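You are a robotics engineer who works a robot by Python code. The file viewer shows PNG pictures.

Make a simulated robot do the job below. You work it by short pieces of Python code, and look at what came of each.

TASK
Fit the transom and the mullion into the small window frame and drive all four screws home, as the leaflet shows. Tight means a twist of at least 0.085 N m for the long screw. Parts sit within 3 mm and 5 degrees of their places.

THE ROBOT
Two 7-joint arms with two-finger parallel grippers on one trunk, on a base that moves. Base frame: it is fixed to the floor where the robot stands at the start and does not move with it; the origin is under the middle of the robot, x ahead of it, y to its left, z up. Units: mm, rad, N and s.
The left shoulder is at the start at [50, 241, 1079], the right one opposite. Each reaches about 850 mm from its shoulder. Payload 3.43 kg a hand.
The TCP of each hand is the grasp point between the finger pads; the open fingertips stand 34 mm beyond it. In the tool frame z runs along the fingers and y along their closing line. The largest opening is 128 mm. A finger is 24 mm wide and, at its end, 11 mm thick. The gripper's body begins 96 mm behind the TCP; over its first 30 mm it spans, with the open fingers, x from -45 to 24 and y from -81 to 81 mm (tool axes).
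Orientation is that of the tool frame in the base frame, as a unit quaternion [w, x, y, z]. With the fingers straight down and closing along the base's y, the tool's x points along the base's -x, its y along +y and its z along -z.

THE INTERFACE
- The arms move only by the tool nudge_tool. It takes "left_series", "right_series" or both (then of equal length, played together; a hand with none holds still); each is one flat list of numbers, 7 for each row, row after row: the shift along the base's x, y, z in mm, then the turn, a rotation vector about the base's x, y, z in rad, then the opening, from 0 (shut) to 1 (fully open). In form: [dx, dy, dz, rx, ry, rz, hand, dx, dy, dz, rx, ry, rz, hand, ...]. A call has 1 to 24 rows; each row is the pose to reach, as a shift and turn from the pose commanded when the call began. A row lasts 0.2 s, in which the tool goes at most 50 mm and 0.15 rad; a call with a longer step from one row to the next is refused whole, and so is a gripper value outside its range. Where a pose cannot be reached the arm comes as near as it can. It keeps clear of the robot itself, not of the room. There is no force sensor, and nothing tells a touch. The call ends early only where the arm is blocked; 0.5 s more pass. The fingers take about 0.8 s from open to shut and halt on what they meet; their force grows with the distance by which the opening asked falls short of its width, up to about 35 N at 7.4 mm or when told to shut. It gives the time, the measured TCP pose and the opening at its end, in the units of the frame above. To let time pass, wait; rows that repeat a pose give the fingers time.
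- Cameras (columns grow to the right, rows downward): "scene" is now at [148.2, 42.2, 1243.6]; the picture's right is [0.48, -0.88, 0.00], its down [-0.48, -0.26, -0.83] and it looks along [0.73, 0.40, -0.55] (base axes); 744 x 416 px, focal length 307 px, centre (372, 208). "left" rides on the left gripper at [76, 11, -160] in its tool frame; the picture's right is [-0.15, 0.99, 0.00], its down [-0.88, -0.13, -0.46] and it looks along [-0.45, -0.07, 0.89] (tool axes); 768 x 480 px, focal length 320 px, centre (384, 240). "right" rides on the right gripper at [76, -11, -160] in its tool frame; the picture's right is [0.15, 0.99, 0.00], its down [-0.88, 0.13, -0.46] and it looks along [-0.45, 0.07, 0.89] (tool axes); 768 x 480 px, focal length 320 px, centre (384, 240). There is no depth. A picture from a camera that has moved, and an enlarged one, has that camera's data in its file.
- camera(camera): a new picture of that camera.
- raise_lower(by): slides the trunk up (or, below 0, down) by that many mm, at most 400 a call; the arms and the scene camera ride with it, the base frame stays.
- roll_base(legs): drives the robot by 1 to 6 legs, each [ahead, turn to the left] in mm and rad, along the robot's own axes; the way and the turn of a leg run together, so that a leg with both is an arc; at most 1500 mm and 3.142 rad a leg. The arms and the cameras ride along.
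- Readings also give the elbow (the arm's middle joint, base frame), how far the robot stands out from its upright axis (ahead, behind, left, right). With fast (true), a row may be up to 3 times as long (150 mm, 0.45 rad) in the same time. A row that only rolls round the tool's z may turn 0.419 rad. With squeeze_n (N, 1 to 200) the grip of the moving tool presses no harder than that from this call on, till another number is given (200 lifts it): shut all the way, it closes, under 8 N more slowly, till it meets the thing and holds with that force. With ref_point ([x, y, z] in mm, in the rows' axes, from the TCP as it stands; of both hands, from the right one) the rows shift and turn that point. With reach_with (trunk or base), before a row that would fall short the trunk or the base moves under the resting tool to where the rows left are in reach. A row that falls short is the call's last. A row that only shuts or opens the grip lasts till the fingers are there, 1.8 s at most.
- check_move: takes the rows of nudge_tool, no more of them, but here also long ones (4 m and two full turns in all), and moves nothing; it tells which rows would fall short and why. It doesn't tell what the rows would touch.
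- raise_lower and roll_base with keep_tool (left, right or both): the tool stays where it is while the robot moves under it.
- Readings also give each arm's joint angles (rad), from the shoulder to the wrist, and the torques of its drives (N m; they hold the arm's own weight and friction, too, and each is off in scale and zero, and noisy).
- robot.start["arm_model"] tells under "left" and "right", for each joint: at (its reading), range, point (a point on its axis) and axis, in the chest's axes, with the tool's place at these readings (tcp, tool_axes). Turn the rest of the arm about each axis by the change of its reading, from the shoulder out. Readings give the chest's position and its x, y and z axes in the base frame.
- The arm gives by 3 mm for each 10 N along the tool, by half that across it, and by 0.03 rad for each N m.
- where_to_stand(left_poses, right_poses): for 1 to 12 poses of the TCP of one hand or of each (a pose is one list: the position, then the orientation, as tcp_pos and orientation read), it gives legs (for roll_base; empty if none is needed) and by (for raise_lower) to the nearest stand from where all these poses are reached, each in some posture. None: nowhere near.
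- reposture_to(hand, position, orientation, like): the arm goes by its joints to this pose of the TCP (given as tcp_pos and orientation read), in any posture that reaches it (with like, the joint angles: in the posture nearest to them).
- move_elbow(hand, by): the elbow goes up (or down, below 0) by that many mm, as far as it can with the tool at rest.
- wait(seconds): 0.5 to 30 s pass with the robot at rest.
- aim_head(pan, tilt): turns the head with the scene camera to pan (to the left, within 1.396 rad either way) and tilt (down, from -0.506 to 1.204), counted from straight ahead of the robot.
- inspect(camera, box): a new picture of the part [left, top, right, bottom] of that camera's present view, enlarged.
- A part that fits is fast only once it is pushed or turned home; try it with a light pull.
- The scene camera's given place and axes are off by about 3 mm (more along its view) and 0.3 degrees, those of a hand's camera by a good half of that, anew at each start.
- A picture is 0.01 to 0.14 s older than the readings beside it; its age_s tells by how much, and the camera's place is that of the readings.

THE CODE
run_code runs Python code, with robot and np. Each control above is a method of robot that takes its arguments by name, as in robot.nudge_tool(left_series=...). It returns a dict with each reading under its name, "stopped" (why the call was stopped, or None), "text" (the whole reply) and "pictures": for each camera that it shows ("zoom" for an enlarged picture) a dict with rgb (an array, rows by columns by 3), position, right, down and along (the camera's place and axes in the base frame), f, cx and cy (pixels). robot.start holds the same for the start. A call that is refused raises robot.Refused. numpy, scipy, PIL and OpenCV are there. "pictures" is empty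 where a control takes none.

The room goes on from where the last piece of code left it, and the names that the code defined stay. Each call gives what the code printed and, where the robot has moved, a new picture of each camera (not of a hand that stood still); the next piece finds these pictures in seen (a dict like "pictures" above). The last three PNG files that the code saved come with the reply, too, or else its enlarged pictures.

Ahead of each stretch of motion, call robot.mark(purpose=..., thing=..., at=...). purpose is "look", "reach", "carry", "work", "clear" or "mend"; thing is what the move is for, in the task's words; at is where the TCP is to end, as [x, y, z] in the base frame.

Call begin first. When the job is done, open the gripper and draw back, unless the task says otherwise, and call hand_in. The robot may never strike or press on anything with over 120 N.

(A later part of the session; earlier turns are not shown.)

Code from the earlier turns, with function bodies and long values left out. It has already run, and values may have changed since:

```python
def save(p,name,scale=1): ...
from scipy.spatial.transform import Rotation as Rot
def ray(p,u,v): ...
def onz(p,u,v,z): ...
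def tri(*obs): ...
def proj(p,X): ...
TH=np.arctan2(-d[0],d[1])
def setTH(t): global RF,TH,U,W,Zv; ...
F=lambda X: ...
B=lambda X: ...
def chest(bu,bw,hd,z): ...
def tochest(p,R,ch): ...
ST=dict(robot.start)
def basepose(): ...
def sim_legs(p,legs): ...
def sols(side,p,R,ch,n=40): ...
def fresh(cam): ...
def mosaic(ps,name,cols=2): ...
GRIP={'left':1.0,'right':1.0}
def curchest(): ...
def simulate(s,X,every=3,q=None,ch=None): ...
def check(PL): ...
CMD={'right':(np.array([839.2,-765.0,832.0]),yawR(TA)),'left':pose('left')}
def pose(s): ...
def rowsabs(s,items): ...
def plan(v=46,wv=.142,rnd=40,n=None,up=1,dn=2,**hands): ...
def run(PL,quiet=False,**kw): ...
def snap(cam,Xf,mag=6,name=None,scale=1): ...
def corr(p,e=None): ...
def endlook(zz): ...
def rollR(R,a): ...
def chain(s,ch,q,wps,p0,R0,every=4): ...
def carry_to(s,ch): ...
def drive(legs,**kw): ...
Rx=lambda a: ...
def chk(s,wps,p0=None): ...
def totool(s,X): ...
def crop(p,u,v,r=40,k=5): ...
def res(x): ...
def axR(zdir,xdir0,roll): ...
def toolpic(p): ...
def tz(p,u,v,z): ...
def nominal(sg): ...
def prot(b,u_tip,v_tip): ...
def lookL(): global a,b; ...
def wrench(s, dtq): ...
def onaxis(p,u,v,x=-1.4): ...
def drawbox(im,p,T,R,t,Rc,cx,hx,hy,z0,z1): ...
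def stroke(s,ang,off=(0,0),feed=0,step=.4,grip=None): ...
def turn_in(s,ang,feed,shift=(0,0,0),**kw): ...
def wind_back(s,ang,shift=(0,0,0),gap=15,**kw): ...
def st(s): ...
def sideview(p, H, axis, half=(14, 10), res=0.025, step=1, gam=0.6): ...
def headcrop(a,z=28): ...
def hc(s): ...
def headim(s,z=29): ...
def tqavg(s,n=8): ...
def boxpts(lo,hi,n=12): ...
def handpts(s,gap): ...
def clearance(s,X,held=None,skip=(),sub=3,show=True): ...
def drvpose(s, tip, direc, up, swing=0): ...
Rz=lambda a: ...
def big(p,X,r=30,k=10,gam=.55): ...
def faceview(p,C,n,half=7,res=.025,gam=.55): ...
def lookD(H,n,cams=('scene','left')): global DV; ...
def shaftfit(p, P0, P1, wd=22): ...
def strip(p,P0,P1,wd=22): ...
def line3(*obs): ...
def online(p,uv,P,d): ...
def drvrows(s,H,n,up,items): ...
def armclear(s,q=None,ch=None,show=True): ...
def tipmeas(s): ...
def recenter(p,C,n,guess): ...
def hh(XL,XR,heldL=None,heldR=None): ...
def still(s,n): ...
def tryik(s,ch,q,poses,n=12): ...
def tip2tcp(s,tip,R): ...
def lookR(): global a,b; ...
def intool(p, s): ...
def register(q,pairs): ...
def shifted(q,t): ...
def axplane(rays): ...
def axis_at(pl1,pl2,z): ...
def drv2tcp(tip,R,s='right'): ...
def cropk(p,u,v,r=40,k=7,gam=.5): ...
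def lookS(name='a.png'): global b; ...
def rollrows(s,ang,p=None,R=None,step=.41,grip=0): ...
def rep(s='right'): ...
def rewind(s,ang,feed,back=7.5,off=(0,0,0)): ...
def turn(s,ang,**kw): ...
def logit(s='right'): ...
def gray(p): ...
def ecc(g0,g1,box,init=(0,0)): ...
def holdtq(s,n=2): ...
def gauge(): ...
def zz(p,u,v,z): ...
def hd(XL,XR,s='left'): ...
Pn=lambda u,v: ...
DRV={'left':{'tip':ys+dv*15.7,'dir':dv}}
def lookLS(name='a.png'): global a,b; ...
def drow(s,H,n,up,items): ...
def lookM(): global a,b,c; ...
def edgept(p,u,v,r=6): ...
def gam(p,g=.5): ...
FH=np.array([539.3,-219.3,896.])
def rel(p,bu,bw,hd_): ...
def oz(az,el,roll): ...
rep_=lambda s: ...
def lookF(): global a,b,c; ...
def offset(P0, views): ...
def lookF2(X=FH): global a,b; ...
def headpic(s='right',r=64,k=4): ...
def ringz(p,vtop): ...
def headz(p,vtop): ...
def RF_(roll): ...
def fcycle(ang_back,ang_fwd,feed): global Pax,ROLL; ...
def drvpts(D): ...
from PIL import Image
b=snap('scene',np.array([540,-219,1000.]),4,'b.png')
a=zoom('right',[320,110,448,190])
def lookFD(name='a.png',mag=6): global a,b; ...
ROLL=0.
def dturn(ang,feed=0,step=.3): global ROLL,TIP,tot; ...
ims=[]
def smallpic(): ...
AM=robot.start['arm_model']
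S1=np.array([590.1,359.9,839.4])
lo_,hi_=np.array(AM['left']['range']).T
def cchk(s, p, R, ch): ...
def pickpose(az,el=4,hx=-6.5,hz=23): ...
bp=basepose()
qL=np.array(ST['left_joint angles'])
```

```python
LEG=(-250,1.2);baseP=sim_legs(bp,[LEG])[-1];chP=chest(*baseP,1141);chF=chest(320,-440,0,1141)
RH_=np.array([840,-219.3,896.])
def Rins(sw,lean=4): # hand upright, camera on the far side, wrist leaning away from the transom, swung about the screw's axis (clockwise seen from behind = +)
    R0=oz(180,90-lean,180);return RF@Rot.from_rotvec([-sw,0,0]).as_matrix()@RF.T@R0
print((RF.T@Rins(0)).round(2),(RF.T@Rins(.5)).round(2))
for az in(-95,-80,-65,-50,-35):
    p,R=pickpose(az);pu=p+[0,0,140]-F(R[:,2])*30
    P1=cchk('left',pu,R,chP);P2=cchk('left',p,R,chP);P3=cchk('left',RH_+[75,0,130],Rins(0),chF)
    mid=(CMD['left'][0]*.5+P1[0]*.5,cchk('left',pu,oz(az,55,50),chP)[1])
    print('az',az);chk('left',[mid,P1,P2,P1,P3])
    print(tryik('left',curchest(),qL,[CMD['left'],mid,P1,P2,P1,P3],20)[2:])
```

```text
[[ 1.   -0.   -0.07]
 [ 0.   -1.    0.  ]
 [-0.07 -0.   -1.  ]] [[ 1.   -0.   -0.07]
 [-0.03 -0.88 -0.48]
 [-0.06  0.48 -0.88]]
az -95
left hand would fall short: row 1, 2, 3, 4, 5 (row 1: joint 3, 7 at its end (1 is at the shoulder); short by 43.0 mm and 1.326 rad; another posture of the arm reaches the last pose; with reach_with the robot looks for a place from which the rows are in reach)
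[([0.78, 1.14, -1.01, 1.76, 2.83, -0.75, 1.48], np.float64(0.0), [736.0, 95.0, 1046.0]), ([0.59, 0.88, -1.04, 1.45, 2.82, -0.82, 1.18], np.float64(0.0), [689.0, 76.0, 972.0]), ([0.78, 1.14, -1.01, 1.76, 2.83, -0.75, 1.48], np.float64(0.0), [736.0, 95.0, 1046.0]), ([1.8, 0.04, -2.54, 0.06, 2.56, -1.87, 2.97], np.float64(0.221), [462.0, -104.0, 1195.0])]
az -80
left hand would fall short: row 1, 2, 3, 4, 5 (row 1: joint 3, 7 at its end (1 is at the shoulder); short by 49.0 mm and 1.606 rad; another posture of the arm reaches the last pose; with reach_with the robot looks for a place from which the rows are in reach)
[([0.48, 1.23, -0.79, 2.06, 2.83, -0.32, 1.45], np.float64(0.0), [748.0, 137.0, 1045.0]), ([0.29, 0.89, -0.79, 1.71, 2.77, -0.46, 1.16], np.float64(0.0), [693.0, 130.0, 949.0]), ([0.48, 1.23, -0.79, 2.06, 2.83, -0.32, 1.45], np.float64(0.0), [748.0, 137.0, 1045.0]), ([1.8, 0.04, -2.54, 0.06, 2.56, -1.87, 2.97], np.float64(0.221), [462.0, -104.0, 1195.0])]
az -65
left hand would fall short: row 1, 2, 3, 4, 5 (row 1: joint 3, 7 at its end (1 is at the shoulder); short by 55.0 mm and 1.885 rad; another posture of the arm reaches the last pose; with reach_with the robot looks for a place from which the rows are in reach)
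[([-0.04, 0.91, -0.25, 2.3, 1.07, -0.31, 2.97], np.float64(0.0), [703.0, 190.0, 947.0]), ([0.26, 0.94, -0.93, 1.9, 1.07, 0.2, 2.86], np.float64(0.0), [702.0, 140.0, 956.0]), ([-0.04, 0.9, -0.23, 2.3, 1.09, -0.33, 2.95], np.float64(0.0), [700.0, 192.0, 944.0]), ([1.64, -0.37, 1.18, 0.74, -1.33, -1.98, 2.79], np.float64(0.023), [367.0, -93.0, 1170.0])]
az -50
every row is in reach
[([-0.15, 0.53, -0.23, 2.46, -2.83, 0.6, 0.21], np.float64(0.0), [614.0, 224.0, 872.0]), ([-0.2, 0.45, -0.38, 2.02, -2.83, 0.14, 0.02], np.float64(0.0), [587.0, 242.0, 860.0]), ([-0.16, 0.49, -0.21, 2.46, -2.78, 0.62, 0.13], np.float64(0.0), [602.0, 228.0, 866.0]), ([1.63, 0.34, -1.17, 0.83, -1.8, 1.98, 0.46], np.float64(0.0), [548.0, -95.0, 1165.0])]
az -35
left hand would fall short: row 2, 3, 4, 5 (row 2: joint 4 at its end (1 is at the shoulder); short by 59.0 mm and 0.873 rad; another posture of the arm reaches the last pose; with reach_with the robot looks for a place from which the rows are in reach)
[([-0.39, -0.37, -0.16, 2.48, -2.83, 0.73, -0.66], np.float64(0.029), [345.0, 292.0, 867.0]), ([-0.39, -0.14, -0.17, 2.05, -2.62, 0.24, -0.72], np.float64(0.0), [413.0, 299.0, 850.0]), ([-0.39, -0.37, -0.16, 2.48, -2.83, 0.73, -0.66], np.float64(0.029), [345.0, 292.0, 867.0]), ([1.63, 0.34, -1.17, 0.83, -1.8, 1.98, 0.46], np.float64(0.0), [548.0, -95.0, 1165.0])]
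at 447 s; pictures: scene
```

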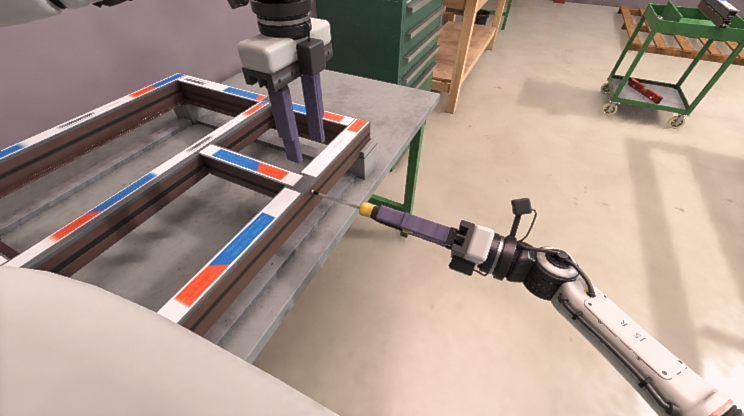

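```python
for az in(-95,-80,-65,-50):
    p,R=pickpose(az);pu=p+[0,0,110]-F(R[:,2])*10
    P1=cchk('left',pu,R,chP);P2=cchk('left',p,R,chP);P3=cchk('left',RH_+[75,0,60],Rins(0),chF)
    azc=az-np.degrees(baseP[2])
    mid=(CMD['left'][0]*.5+P1[0]*.5,cchk('left',pu,oz(az,50,(azc-90)/2),chP)[1])
    print('az',az,azc);chk('left',[mid,P1,P2,P1,P3])
    for o in tryik('left',curchest(),qL,[CMD['left'],mid,P1,P2,P1,P3],20)[1:]: print('   ',o)
```

```text
az -95 -74.05736506561786
every row is in reach
    ([1.73, 1.19, -1.67, 1.79, -1.02, 1.08, 0.62], np.float64(0.0), [742.0, 72.0, 1160.0])
    ([0.81, 1.08, -1.11, 1.71, -0.26, 0.71, -1.77], np.float64(0.0), [726.0, 80.0, 1036.0])
    ([0.64, 0.89, -1.11, 1.45, -0.25, 0.81, -2.01], np.float64(0.0), [692.0, 71.0, 980.0])
    ([0.81, 1.08, -1.11, 1.71, -0.26, 0.71, -1.77], np.float64(0.0), [726.0, 80.0, 1036.0])
    ([1.87, 0.37, -2.08, 0.92, -1.07, 1.51, 0.45], np.float64(0.0), [556.0, -83.0, 1220.0])
az -80 -59.057365065617866
every row is in reach
    ([1.79, 1.27, -1.73, 1.98, -1.23, 0.94, 0.89], np.float64(0.0), [751.0, 94.0, 1163.0])
    ([0.33, 1.05, -0.64, 1.99, -0.69, 0.36, -1.44], np.float64(0.0), [724.0, 135.0, 991.0])
    ([0.17, 0.79, -0.58, 1.71, -0.7, 0.53, -1.74], np.float64(0.0), [674.0, 148.0, 922.0])
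    ([0.33, 1.05, -0.64, 1.99, -0.69, 0.36, -1.44], np.float64(0.0), [724.0, 135.0, 991.0])
    ([1.79, 0.4, -1.87, 0.92, -1.25, 1.59, 0.49], np.float64(0.0), [565.0, -85.0, 1199.0])
az -65 -44.057365065617866
every row is in reach
    ([1.87, 1.29, -1.8, 2.14, -1.53, 0.88, 1.26], np.float64(0.0), [754.0, 103.0, 1167.0])
    ([0.18, 1.03, -0.61, 2.2, -2.83, 0.12, 0.61], np.float64(0.0), [720.0, 156.0, 977.0])
    ([0.11, 0.85, -0.72, 1.9, -2.83, -0.11, 0.39], np.float64(0.0), [686.0, 164.0, 930.0])
    ([0.17, 1.02, -0.59, 2.2, -2.72, 0.13, 0.5], np.float64(0.0), [719.0, 158.0, 974.0])
    ([1.43, 0.36, -1.03, 0.92, -1.95, 1.93, 0.48], np.float64(0.0), [555.0, -93.0, 1110.0])
az -50 -29.057365065617866
every row is in reach
    ([1.92, 1.25, -1.85, 2.27, -1.83, 0.94, 1.65], np.float64(0.0), [750.0, 94.0, 1175.0])
    ([-0.14, 0.47, -0.28, 2.34, -2.83, 0.52, 0.12], np.float64(0.0), [595.0, 223.0, 862.0])
    ([-0.2, 0.45, -0.38, 2.02, -2.83, 0.15, 0.02], np.float64(0.0), [587.0, 242.0, 860.0])
    ([-0.15, 0.45, -0.27, 2.34, -2.81, 0.52, 0.09], np.float64(0.0), [591.0, 225.0, 860.0])
    ([1.39, 0.33, -0.93, 0.92, -2.05, 1.97, 0.46], np.float64(0.0), [548.0, -93.0, 1100.0])
at 447 s; pictures: scene
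```

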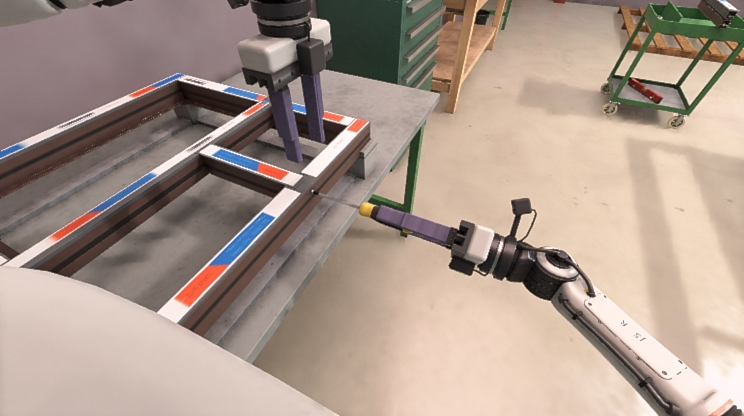

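```python
p0=robot.start['pictures']['scene'];save(p0,'a.png',2)
save(robot.start['pictures']['left'],'b.png',1.5)
print(F([0,0,0]),TH)
```

```text
[0. 0. 0.] 0.2828835834547796
at 447 s; pictures: a.png, b.png
```

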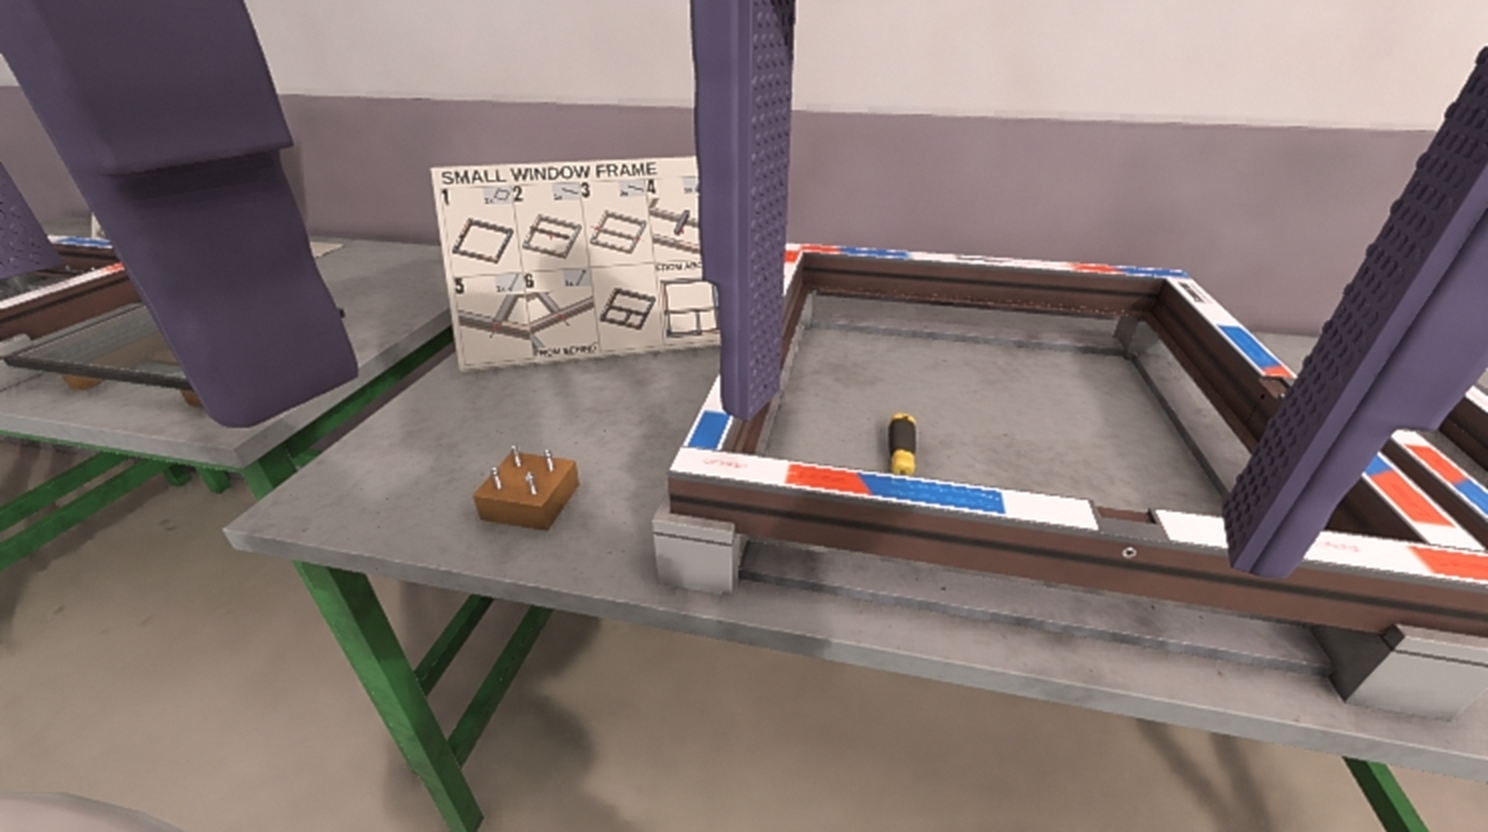

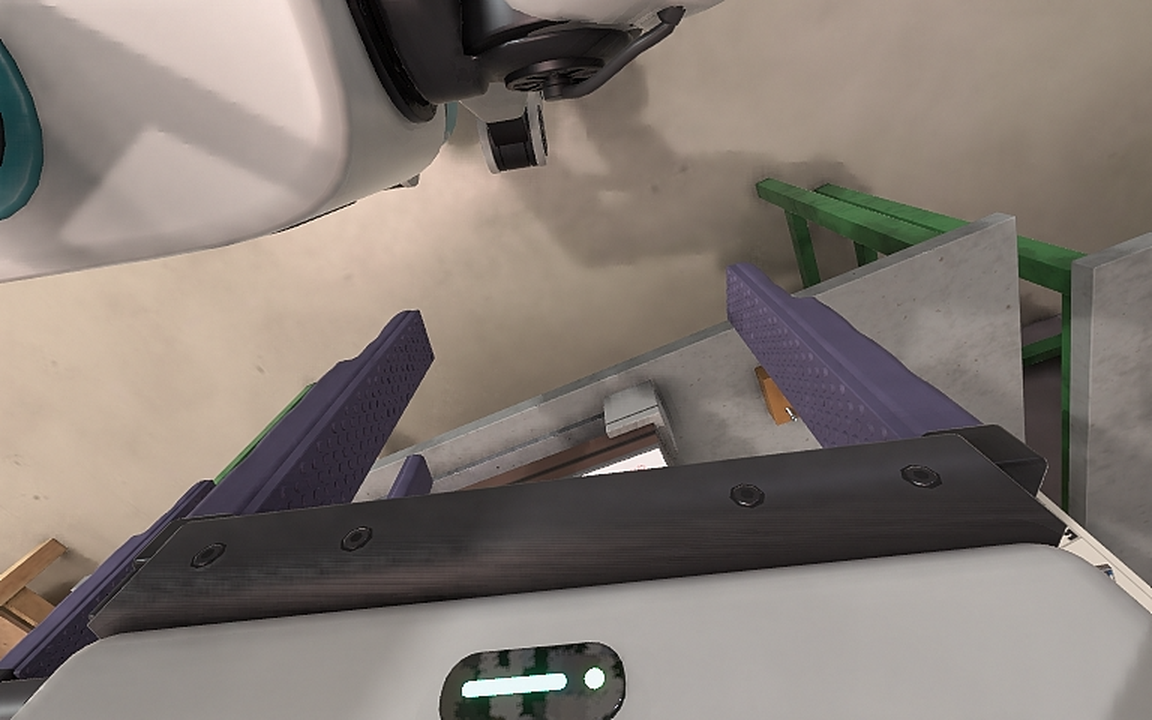

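```python
pl0=robot.start['pictures']['left']
for uv in [(767,0),(600,0),(490,0),(767,140),(400,100)]: print(uv,F(onz(pl0,*uv,0)).round(0))
for uv in [(243/2,463/2),(0,415/2),(445/2,315/2),(5/2,362/2),(185/2,388/2)]: print(uv,F(onz(p0,*uv,782)).round(0),F(onz(p0,*uv,830)).round(0))
pr0=robot.start['pictures']['right'];save(pr0,'a.png',1.2)
for uv in [(767,0),(384,0),(0,0)]: print(uv,F(onz(pr0,*uv,0)).round(0))
```

```text
(767, 0) [ 526. 1513.    0.]
(600, 0) [283. 986.   0.]
(490, 0) [123. 639.   0.]
(767, 140) [1062. 1550.    0.]
(400, 100) [285. 228.   0.]
(121.5, 231.5) [605. 723. 782.] [558. 648. 830.]
(0, 207.5) [ 624. 1141.  782.] [ 575. 1022.  830.]
(222.5, 157.5) [1046.  747.  782.] [954. 670. 830.]
(2.5, 181.0) [ 741. 1315.  782.] [ 680. 1178.  830.]
(92.5, 194.0) [736. 963. 782.] [675. 862. 830.]
(767, 0) [ 175. 1288.    0.]
(384, 0) [ 0. 10.  0.]
(0, 0) [ -175. -1268.     0.]
at 447 s; pictures: a.png
```

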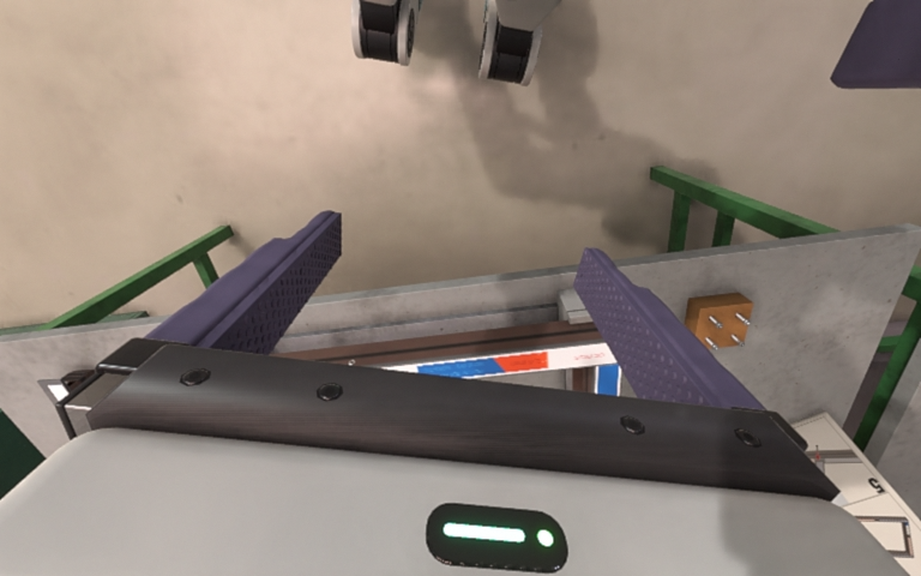

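```python
AZP=-84
pP,RP=pickpose(AZP);pu=pP+[0,0,175]-F(RP[:,2])*10
P1=cchk('left',pu,RP,chP);azc=AZP-np.degrees(baseP[2])
mid=(CMD['left'][0]*.5+P1[0]*.5+[15,0,25],cchk('left',pu,oz(AZP,50,(azc-90)/2),chP)[1])
g,R=CMD['right'];Rb=RF_(ROLL-.06)
first=rowsabs('right',[(g-[3,0,0],Rb,0),(g-[16,0,0],Rb,0)])
sv=CMD['right'];CMD['right']=(g-[16,0,0],Rb)
PR=plan(rnd=40,right=[([290,-225,935],oz(-4,0,42),0),([50,-270,1030],oz(-45,0,0),0)])['right'];CMD['right']=sv
PLl=plan(rnd=60,left=[(mid[0],mid[1],40),(P1[0],P1[1],28)])['left']
XR=np.vstack([first,PR]);print(len(XR),len(PLl))
XL=np.vstack([still('left',2),PLl]);n=max(len(XL),len(XR))
pad=lambda X,n:np.vstack([X]+[X[-1:]]*(n-len(X)))
XL,XR=pad(XL,n),pad(XR,n);PL={'left':XL,'right':XR}
hh(XL,XR);hd(XL,XR,'right');clearance('left',XL);clearance('right',XR,held=drvpts(DRV['right']))
simulate('left',XL,4);simulate('right',XR,4);check(PL)
```

```text
13 23
hand-hand (149.4, 0)
driver-other hand (75.1, 3)
left clearance {}
right clearance {('held', 'front'): (-7.7, 0), ('held', 'mullion'): (13.3, 0)}
3 [ 524. -220. 1025.] [ 2.05  1.01 -1.82  1.74 -1.32  1.58  2.07] 0.0 elb [ 714.   41. 1220.]
7 [ 495. -223. 1035.] [ 2.01  1.16 -1.74  1.88 -1.31  1.36  1.61] 0.0 elb [ 737.   74. 1198.]
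11 [ 466. -227. 1045.] [ 1.91  1.25 -1.67  1.9  -1.16  1.16  1.  ] 0.0 elb [ 749.   93. 1178.]
15 [ 429. -230. 1041.] [ 1.78  1.35 -1.65  2.06 -1.19  0.78  0.53] 0.0 elb [ 759.  119. 1157.]
19 [ 391. -233. 1032.] [ 1.54  1.39 -1.64  2.14 -1.01  0.34 -0.23] 0.0 elb [ 762.  127. 1137.]
23 [ 356. -236. 1024.] [ 0.87  1.25 -1.09  2.03 -0.32  0.34 -1.51] 0.0 elb [ 749.  109. 1074.]
24 [ 352. -236. 1023.] [ 0.83  1.23 -1.05  2.01 -0.3   0.36 -1.59] 0.0 elb [ 747.  107. 1067.]
3 [ 299. -225.  929.] [ 0.74  0.49 -1.05  1.53 -0.73  0.66 -0.78] 0.0 elb [-152.    1.  940.]
7 [ 173. -247.  981.] [ 0.69  0.91 -0.95  1.94 -0.88  0.32 -0.83] 0.0 elb [-256.   60.  992.]
11 [  60. -268. 1026.] [ 0.45  1.17 -0.67  2.1  -0.93  0.08 -1.01] 0.0 elb [-302.  126. 1028.]
15 [  50. -270. 1030.] [ 0.4   1.18 -0.62  2.11 -0.93  0.06 -1.04] 0.0 elb [-304.  132. 1029.]
19 [  50. -270. 1030.] [ 0.4   1.18 -0.62  2.11 -0.93  0.06 -1.04] 0.0 elb [-304.  132. 1029.]
23 [  50. -270. 1030.] [ 0.4   1.18 -0.62  2.11 -0.93  0.06 -1.04] 0.0 elb [-304.  132. 1029.]
24 [  50. -270. 1030.] [ 0.4   1.18 -0.62  2.11 -0.93  0.06 -1.04] 0.0 elb [-304.  132. 1029.]
every row is in reach
at 447 s; pictures: scene
```

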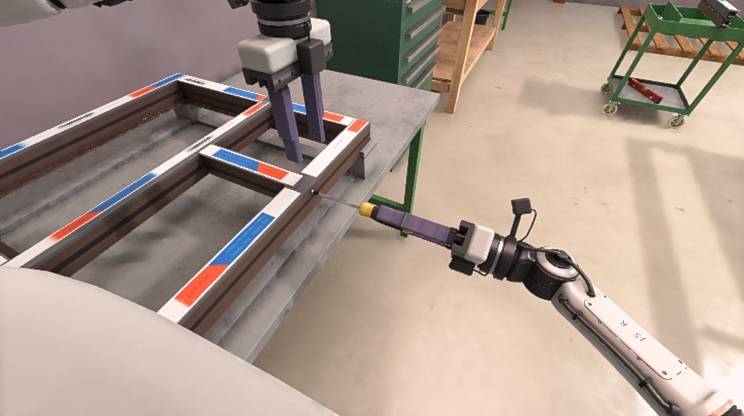

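```python
CMD['right']=(g-[16,0,0],Rb)
PR=plan(rnd=40,n=18,right=[([290,-225,935],oz(-3,0,42),0),([70,-275,1030],oz(-28,0,0),0)])['right'];CMD['right']=sv
XR=pad(np.vstack([first,PR]),24);XL=np.vstack([still('left',1),PLl]);PL={'left':XL,'right':XR}
hh(XL,XR);hd(XL,XR,'right')
robot.mark(purpose='clear',thing='front screw',at=B(XR[-1,:3]).tolist())
r=run(PL);b=snap('scene',FH,6);Image.fromarray(cropk(b,*proj(corr(b),B(FH)),45,8,.7)).save('a.png')
```

```text
hand-hand (149.4, 0)
driver-other hand (75.2, 6)
t 452.0 stopped None base [219.39 250.31  -1.57] chest z 1138.3 out [564.0, 280.0, 595.0, 572.0]
left tcp [ 353.23 -235.77 1023.  ] z [-0.885, -0.461, -0.061] x [-0.054, -0.028, 0.998] gap 28.6 elb [ 746.81  107.21 1066.5 ]
   q [0.827, 1.225, -1.049, 2.014, -0.29, 0.36, -1.595] tq [8.46, 5.4, 5.89, 2.17, 0.39, -0.06, 0.05]
right tcp [  69.15 -275.14 1030.5 ] z [0.883, -0.469, 0.003] x [-0.001, 0.005, 1.0] gap 32.8 elb [-276.71  100.64  993.6 ]
   q [0.492, 1.011, -0.546, 1.861, -0.703, 0.559, -1.295] tq [10.11, 4.77, 7.11, 2.53, 0.61, -0.47, -0.15]
  > left joints allow a turn about the tool's z of: [2.094, -5.585]
  > right joints allow a turn about the tool's z of: [5.585, -2.094]
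left meas-cmd [0.78 0.22 0.02] [-4.12  8.57  4.19]
right meas-cmd [-0.85 -0.14  0.5 ] [-5.   -1.02  0.28]
at 452 s; pictures: scene, right, left, a.png
```

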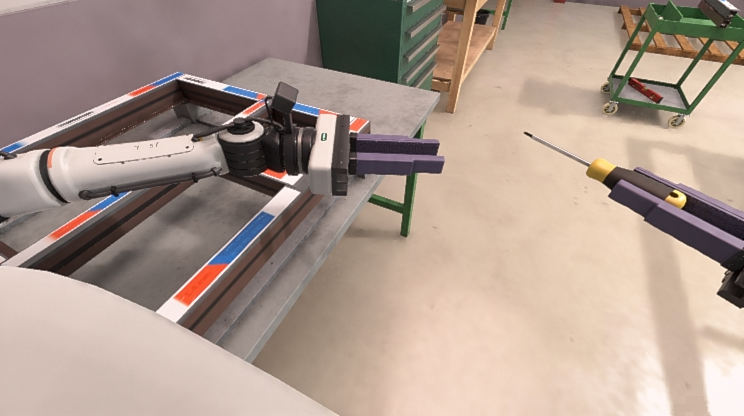

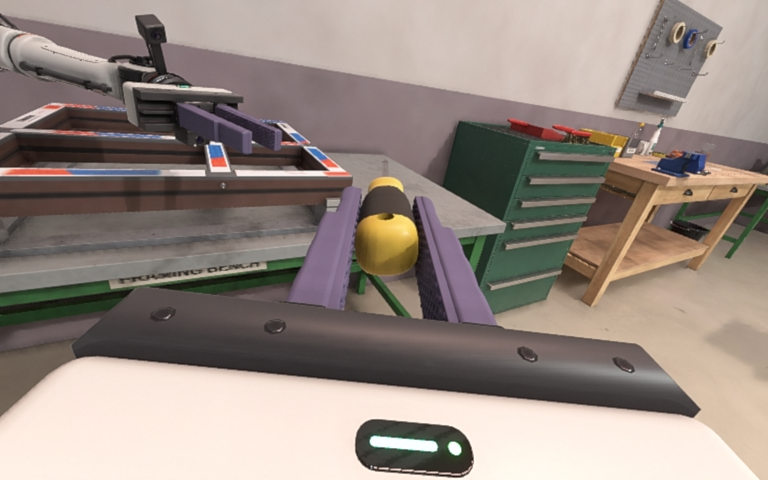

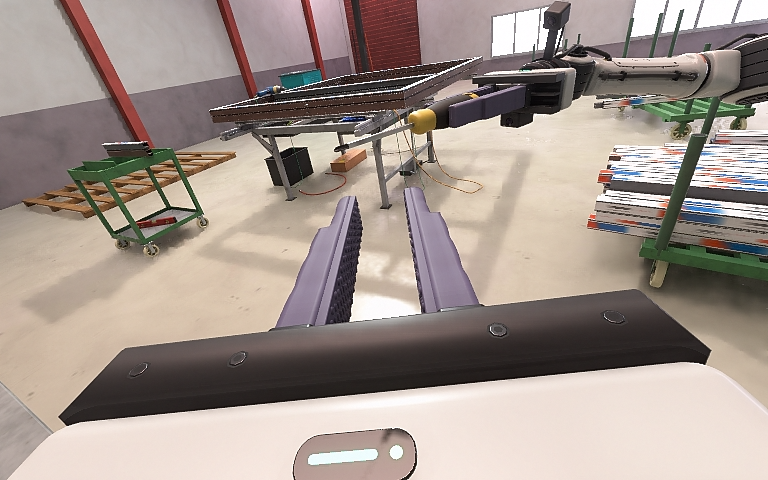

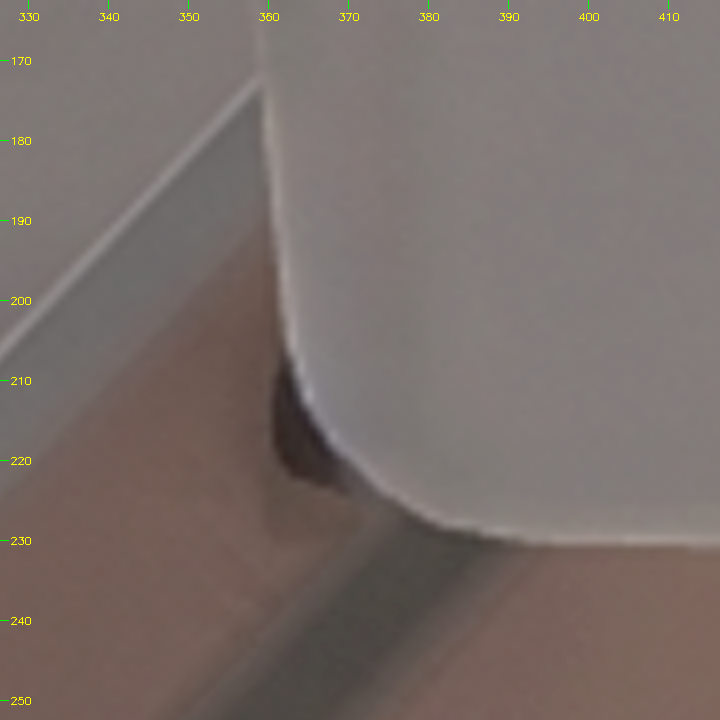

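```python
pl=fresh('left')
for uv in [(657,287),(767,310),(590,225)]: print(uv,F(onz(corr(pl),*uv,0)).round(0),F(onz(corr(pl),*uv,200)).round(0),F(onz(corr(pl),*uv,300)).round(0))
a=snap('right',FH,6);Image.fromarray(cropk(a,*proj(corr(a),B(FH)),45,8,.7)).save('a.png')
path=sim_legs(basepose(),[LEG]);print(path[[4,9,14,19]].round(2))
# swept check of both hands during the arc
for s in('left','right'):
    pc,Rc=tochest(B(CMD[s][0]),CMD[s][1],curchest());X=[]
    for b_ in path:
        ch=chest(*b_,1138.3);X.append(np.concatenate([F(ch[0]+ch[1]@pc),Rot.from_matrix(ch[1]@Rc).as_quat(),[GRIP[s]]]))
    clearance(s,np.array(X),held=drvpts(DRV[s]) if s in DRV else None);print(np.array(X)[[4,9,14,19],:3].round(0))
ec=tochest(np.array(ST['left_elbow']),np.eye(3),curchest())[0]
for b_ in path[[4,9,14,19]]:
    ch=chest(*b_,1138.3);print('L elbow',F(ch[0]+ch[1]@ec).round(0))
```

```text
(657, 287) [-1037.   303.     0.] [-761.  220.  200.] [-624.  178.  300.]
(767, 310) [-990.  641.    0.] [-724.  497.  200.] [-590.  425.  300.]
(590, 225) [-1579.    52.     0.] [-1206.    15.   200.] [-1019.    -4.   300.]
[[209.76 311.84  -1.27]
 [182.37 367.77  -0.97]
 [139.68 413.11  -0.67]
 [ 85.5  443.81  -0.37]]
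left clearance {}
[[ 481. -113. 1023.]
 [ 567.   42. 1023.]
 [ 603.  215. 1023.]
 [ 587.  392. 1023.]]
right clearance {}
[[ 222. -234. 1030.]
 [ 356. -150. 1030.]
 [ 458.  -30. 1030.]
 [ 521.  114. 1030.]]
L elbow [ 756.  331. 1066.]
L elbow [ 698.  547. 1066.]
L elbow [ 580.  737. 1066.]
L elbow [ 410.  884. 1066.]
at 452 s; pictures: a.png
```

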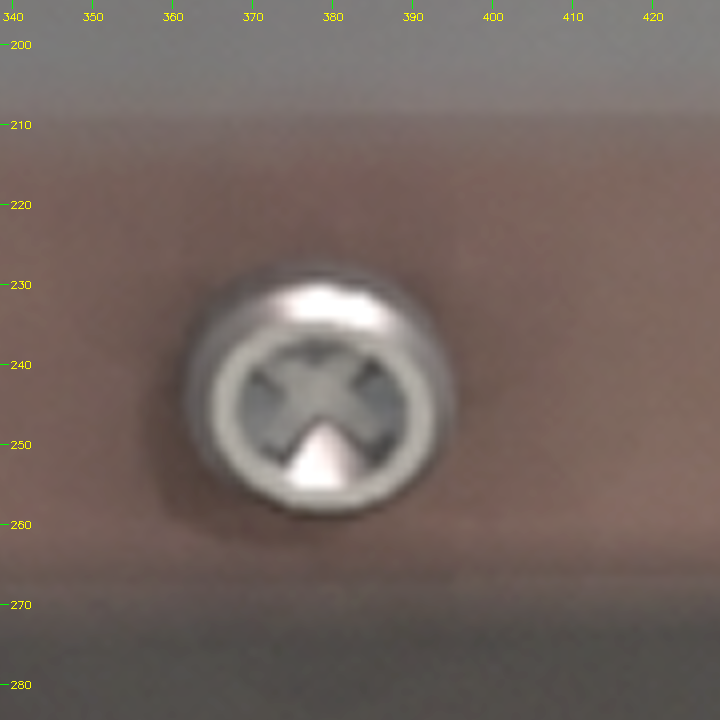

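```python
robot.mark(purpose='reach',thing='last screw',at=B(pP).tolist())
r=drive([[float(LEG[0]),float(LEG[1])]])
b=snap('scene',S1,6);a=snap('left',S1,6)
mosaic([cropk(b,*proj(corr(b),B(S1)),60,6,.7),cropk(a,*proj(corr(a),B(S1)),60,6,.7)],'a.png');print(proj(corr(b),B(S1)),proj(corr(a),B(S1)))
```

```text
t 455.5 stopped None base [ 85.72 442.15  -0.36] chest z 1137.6 out [565.0, 280.0, 595.0, 572.0]
left tcp [ 588.35  393.62 1023.6 ] z [0.118, -0.991, -0.065] x [0.01, -0.064, 0.998] gap 28.6 elb [ 406.91  883.95 1065.1 ]
   q [0.831, 1.223, -1.051, 2.016, -0.295, 0.358, -1.59] tq [8.97, 5.04, 5.99, 1.83, 0.44, 0.09, 0.01]
right tcp [ 522.5  116.9 1029.7] z [0.751, 0.661, 0.004] x [-0.006, 0.0, 1.0] gap 32.8 elb [ 49.09 -72.59 993.4 ]
   q [0.492, 1.009, -0.546, 1.859, -0.705, 0.559, -1.293] tq [10.16, 4.77, 7.23, 2.76, 0.64, -0.36, -0.14]
[372.57 207.93] [385.57 239.55]
at 456 s; pictures: scene, right, left, a.png
```

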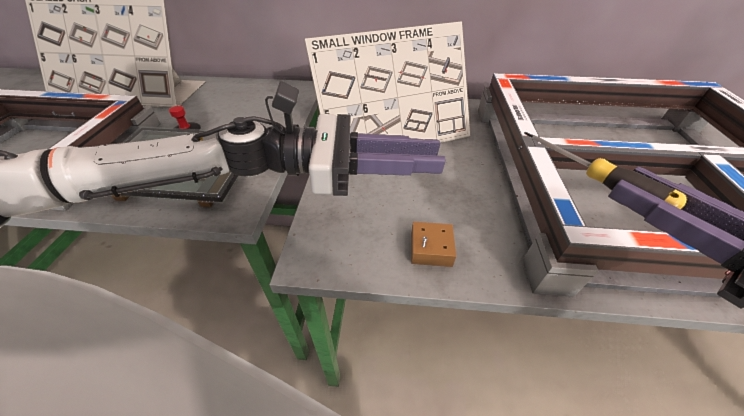

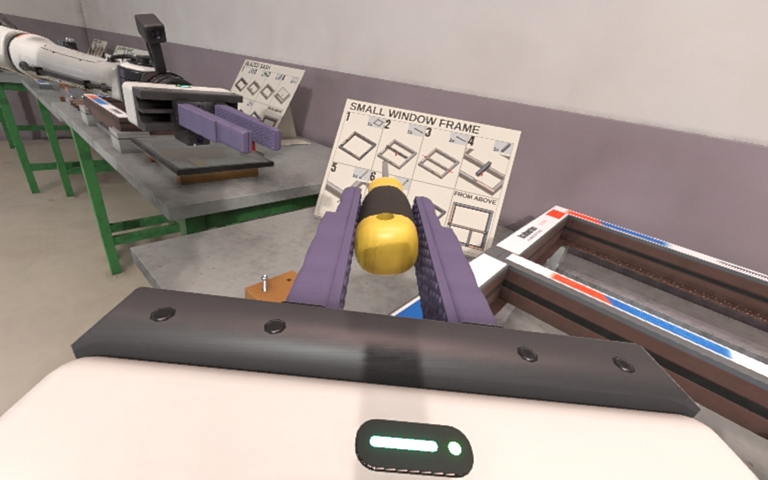

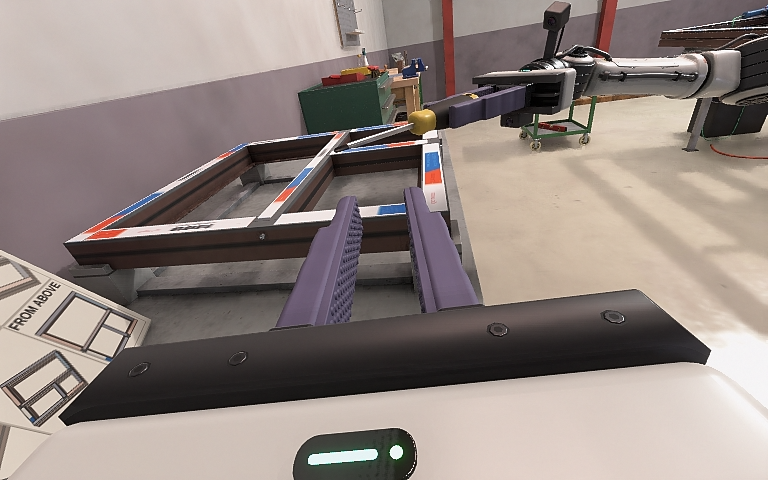

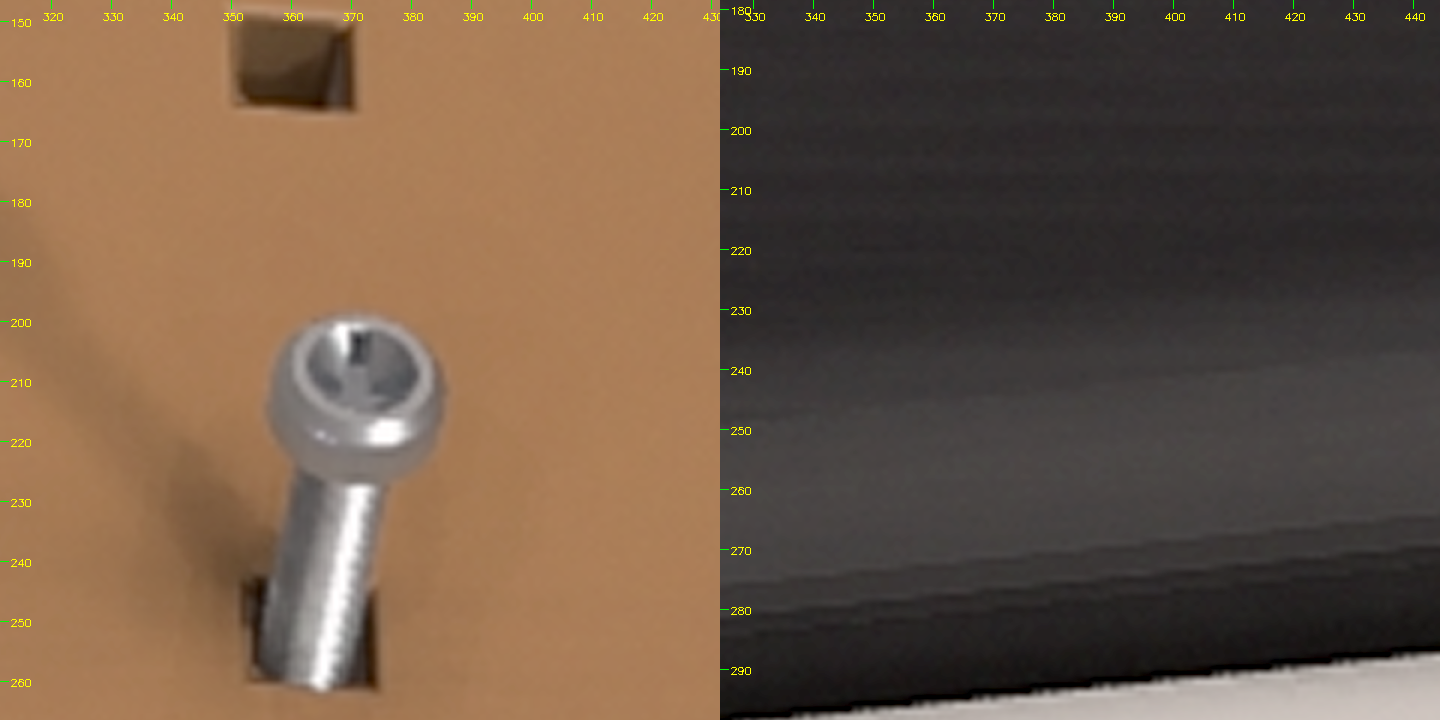

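```python
c=snap('right',S1,6);Image.fromarray(cropk(c,*proj(corr(c),B(S1)),60,6,.7)).save('c.png');print(proj(corr(c),B(S1)))
print(zz(b,371.5,207.5,839.4))
PL=plan(v=40,left=[(pP+[0,0,3],RP,26)]);clearance('left',PL['left'],skip=('s1',));simulate('left',PL['left'],2);print(pP)
hd(PL['left'],still('right',len(PL['left'])),'right')
r=run(PL)
def lookS1(name='a.png'):
    global a,b,c
    b=snap('scene',S1,6);a=snap('left',S1,6);c=snap('right',S1,6)
    mosaic([cropk(x,*proj(corr(x),B(S1)),r_,k_,.7) for x,r_,k_ in((b,72,5),(a,180,2),(c,90,4))],name);print([proj(corr(x),B(S1)) for x in(b,a,c)])
lookS1()
```

```text
[382.38 238.66]
[590.2 360.2 839.4]
left clearance {('hand', 'table'): (19.9, 5), ('hand', 'block'): (19.4, 5)}
1 [588. 390. 966.] [ 0.66  1.15 -0.99  1.94 -0.25  0.39 -1.77] 0.0 elb [ 404.  875. 1031.]
3 [588. 385. 889.] [ 0.5   1.01 -0.96  1.77 -0.25  0.48 -1.96] 0.0 elb [395. 855. 986.]
5 [588. 382. 850.] [ 0.44  0.94 -0.95  1.66 -0.25  0.53 -2.04] 0.0 elb [390. 842. 965.]
[587.75 382.27 847.49]
driver-other hand (133.8, 0)
t 457.1 stopped None base [ 85.39 442.45  -0.36] chest z 1137.4 out [565.0, 280.0, 552.0, 572.0]
left tcp [587.59 382.39 851.4 ] z [0.099, -0.993, -0.067] x [0.006, -0.067, 0.998] gap 26.5 elb [386.79 840.54 961.5 ]
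   q [0.443, 0.927, -0.941, 1.651, -0.26, 0.539, -2.035] tq [8.5, 6.83, 5.09, 4.01, 0.52, 0.4, 0.02]
right tcp [ 522.32  117.37 1029.9 ] z [0.752, 0.66, 0.004] x [-0.006, 0.002, 1.0] gap 32.8 elb [ 49.27 -74.83 994.2 ]
   q [0.494, 1.011, -0.546, 1.861, -0.705, 0.559, -1.293] tq [10.56, 4.7, 7.42, 2.47, 0.61, -0.45, -0.21]
  > left joints allow a turn about the tool's z of: [1.571, -5.934]
left meas-cmd [-0.16  0.12  0.91] [-2.62 -1.04 -5.01]
[array([373.72, 207.44]), array([385.95, 240.21]), array([384.33, 240.05])]
at 457 s; pictures: scene, left, c.png, a.png
```

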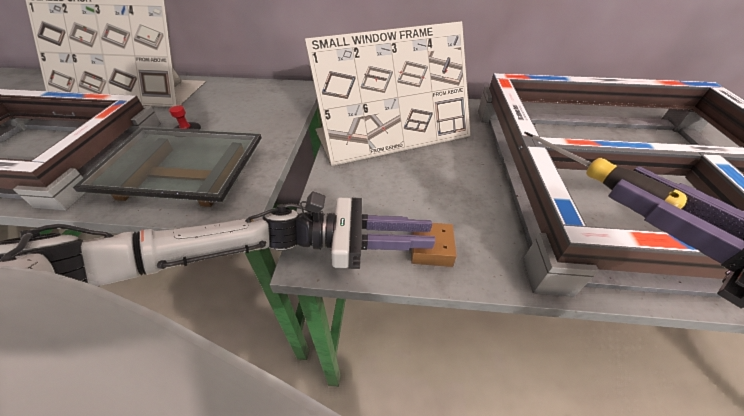

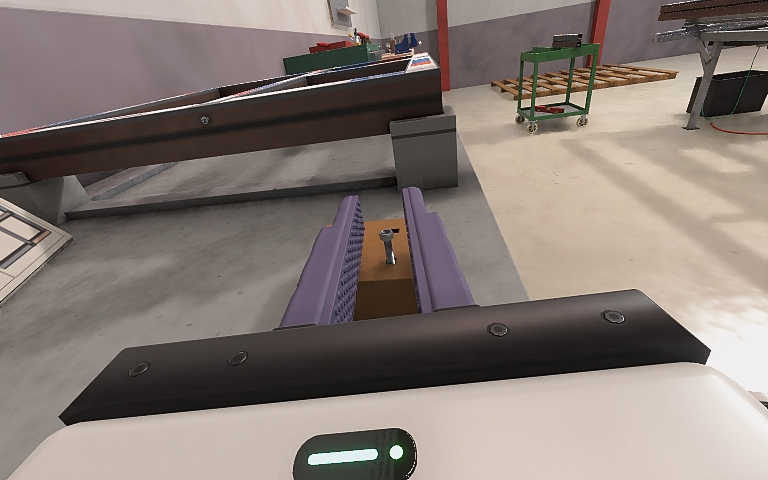

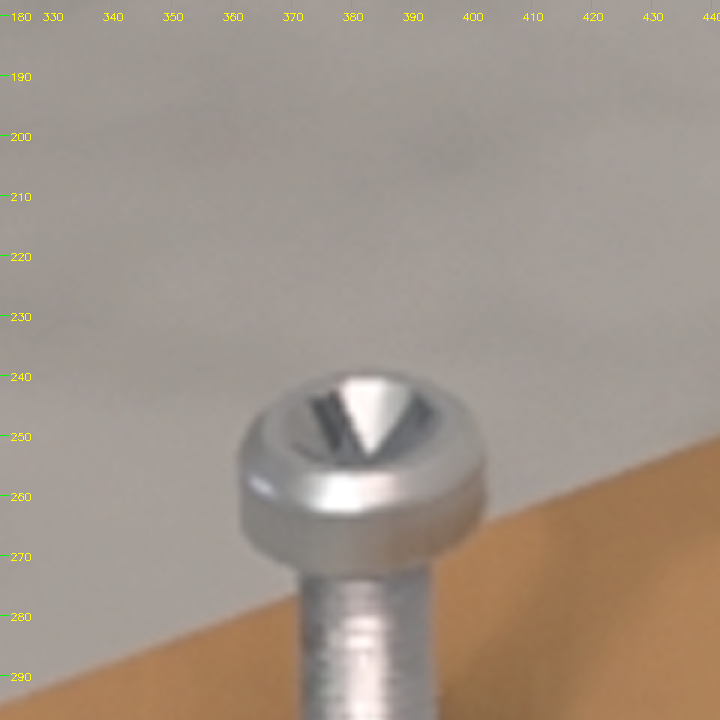

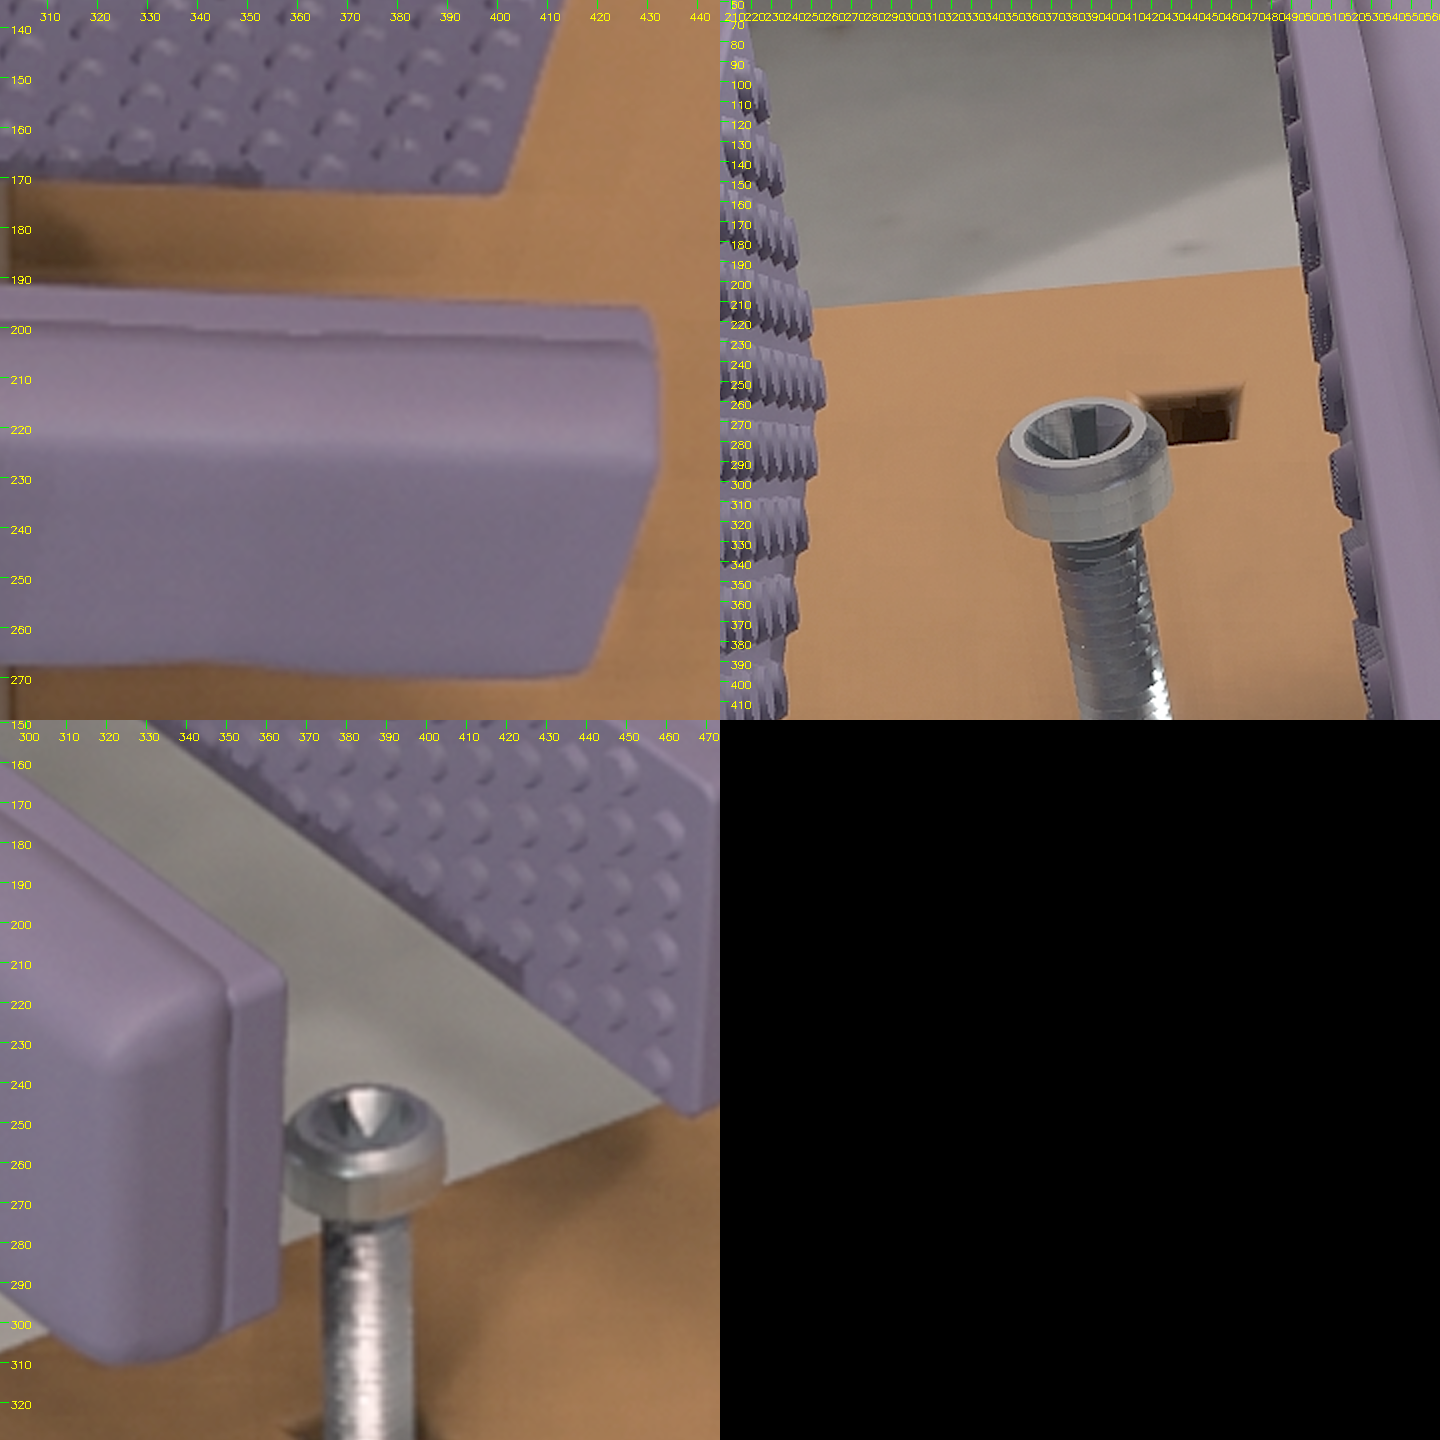

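```python
qr=register(intool(c,'left'),[((-12,-13.5,31),(467,248.5)),((12,-13.5,31),(472,165.5)),((-12,13.5,31),(363.5,296)),((12,13.5,31),(364.5,212.5))])
ql=toolpic(a)
H,res_=tri((qr,384.5,249),(ql,384,275.5));print('head top in tool',H,res_)
S_,res_=tri((qr,385.5,325),(ql,408,420));print(S_,res_)
def axis_from(p1,uv1,p2,uv2):
    n1,c1=axplane([ray(p1,*uv) for uv in uv1]);n2,c2=axplane([ray(p2,*uv) for uv in uv2]);d=np.cross(n1,n2);d/=np.linalg.norm(d);return d
print(axis_from(qr,[(384.5,249),(385.3,280),(385.6,322)],ql,[(384,275.5),(393.5,335),(407,415)]))
```

```text
reg [-3.71 -3.53 -8.82] [-1.5  2.2 -1.7  0.1  0.8  1.2  2.1 -3.4]
head top in tool [-11.08   0.5   20.49] [0.12 0.12]
[-30.71   0.97  23.27] [0.83 0.83]
plane res mrad [ 0.06 -0.1   0.04]
plane res mrad [ 0.06 -0.11  0.05]
[ 1.    0.   -0.06]
at 457 s; pictures: none, as the robot has not moved
```

```python
p,R=CMD['left'];p2=p+F(R@np.array([-4.8,.5,-1.2]))
r=run({'left':rowsabs('left',[(p2,R,20),(p2,R,0),(p2,R,0),(p2,R,0)])},quiet=True);rep_('left');lookS1()
```

```text
left [588.5 384.  845.6] [0.433, 0.922, -0.937, 1.639, -0.262, 0.55, -2.046] [388. 841. 961.] 8.0
[array([373.76, 207.38]), array([386.21, 238.69]), array([384.76, 239.84])]
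at 458 s; pictures: scene, right, left, a.png
```

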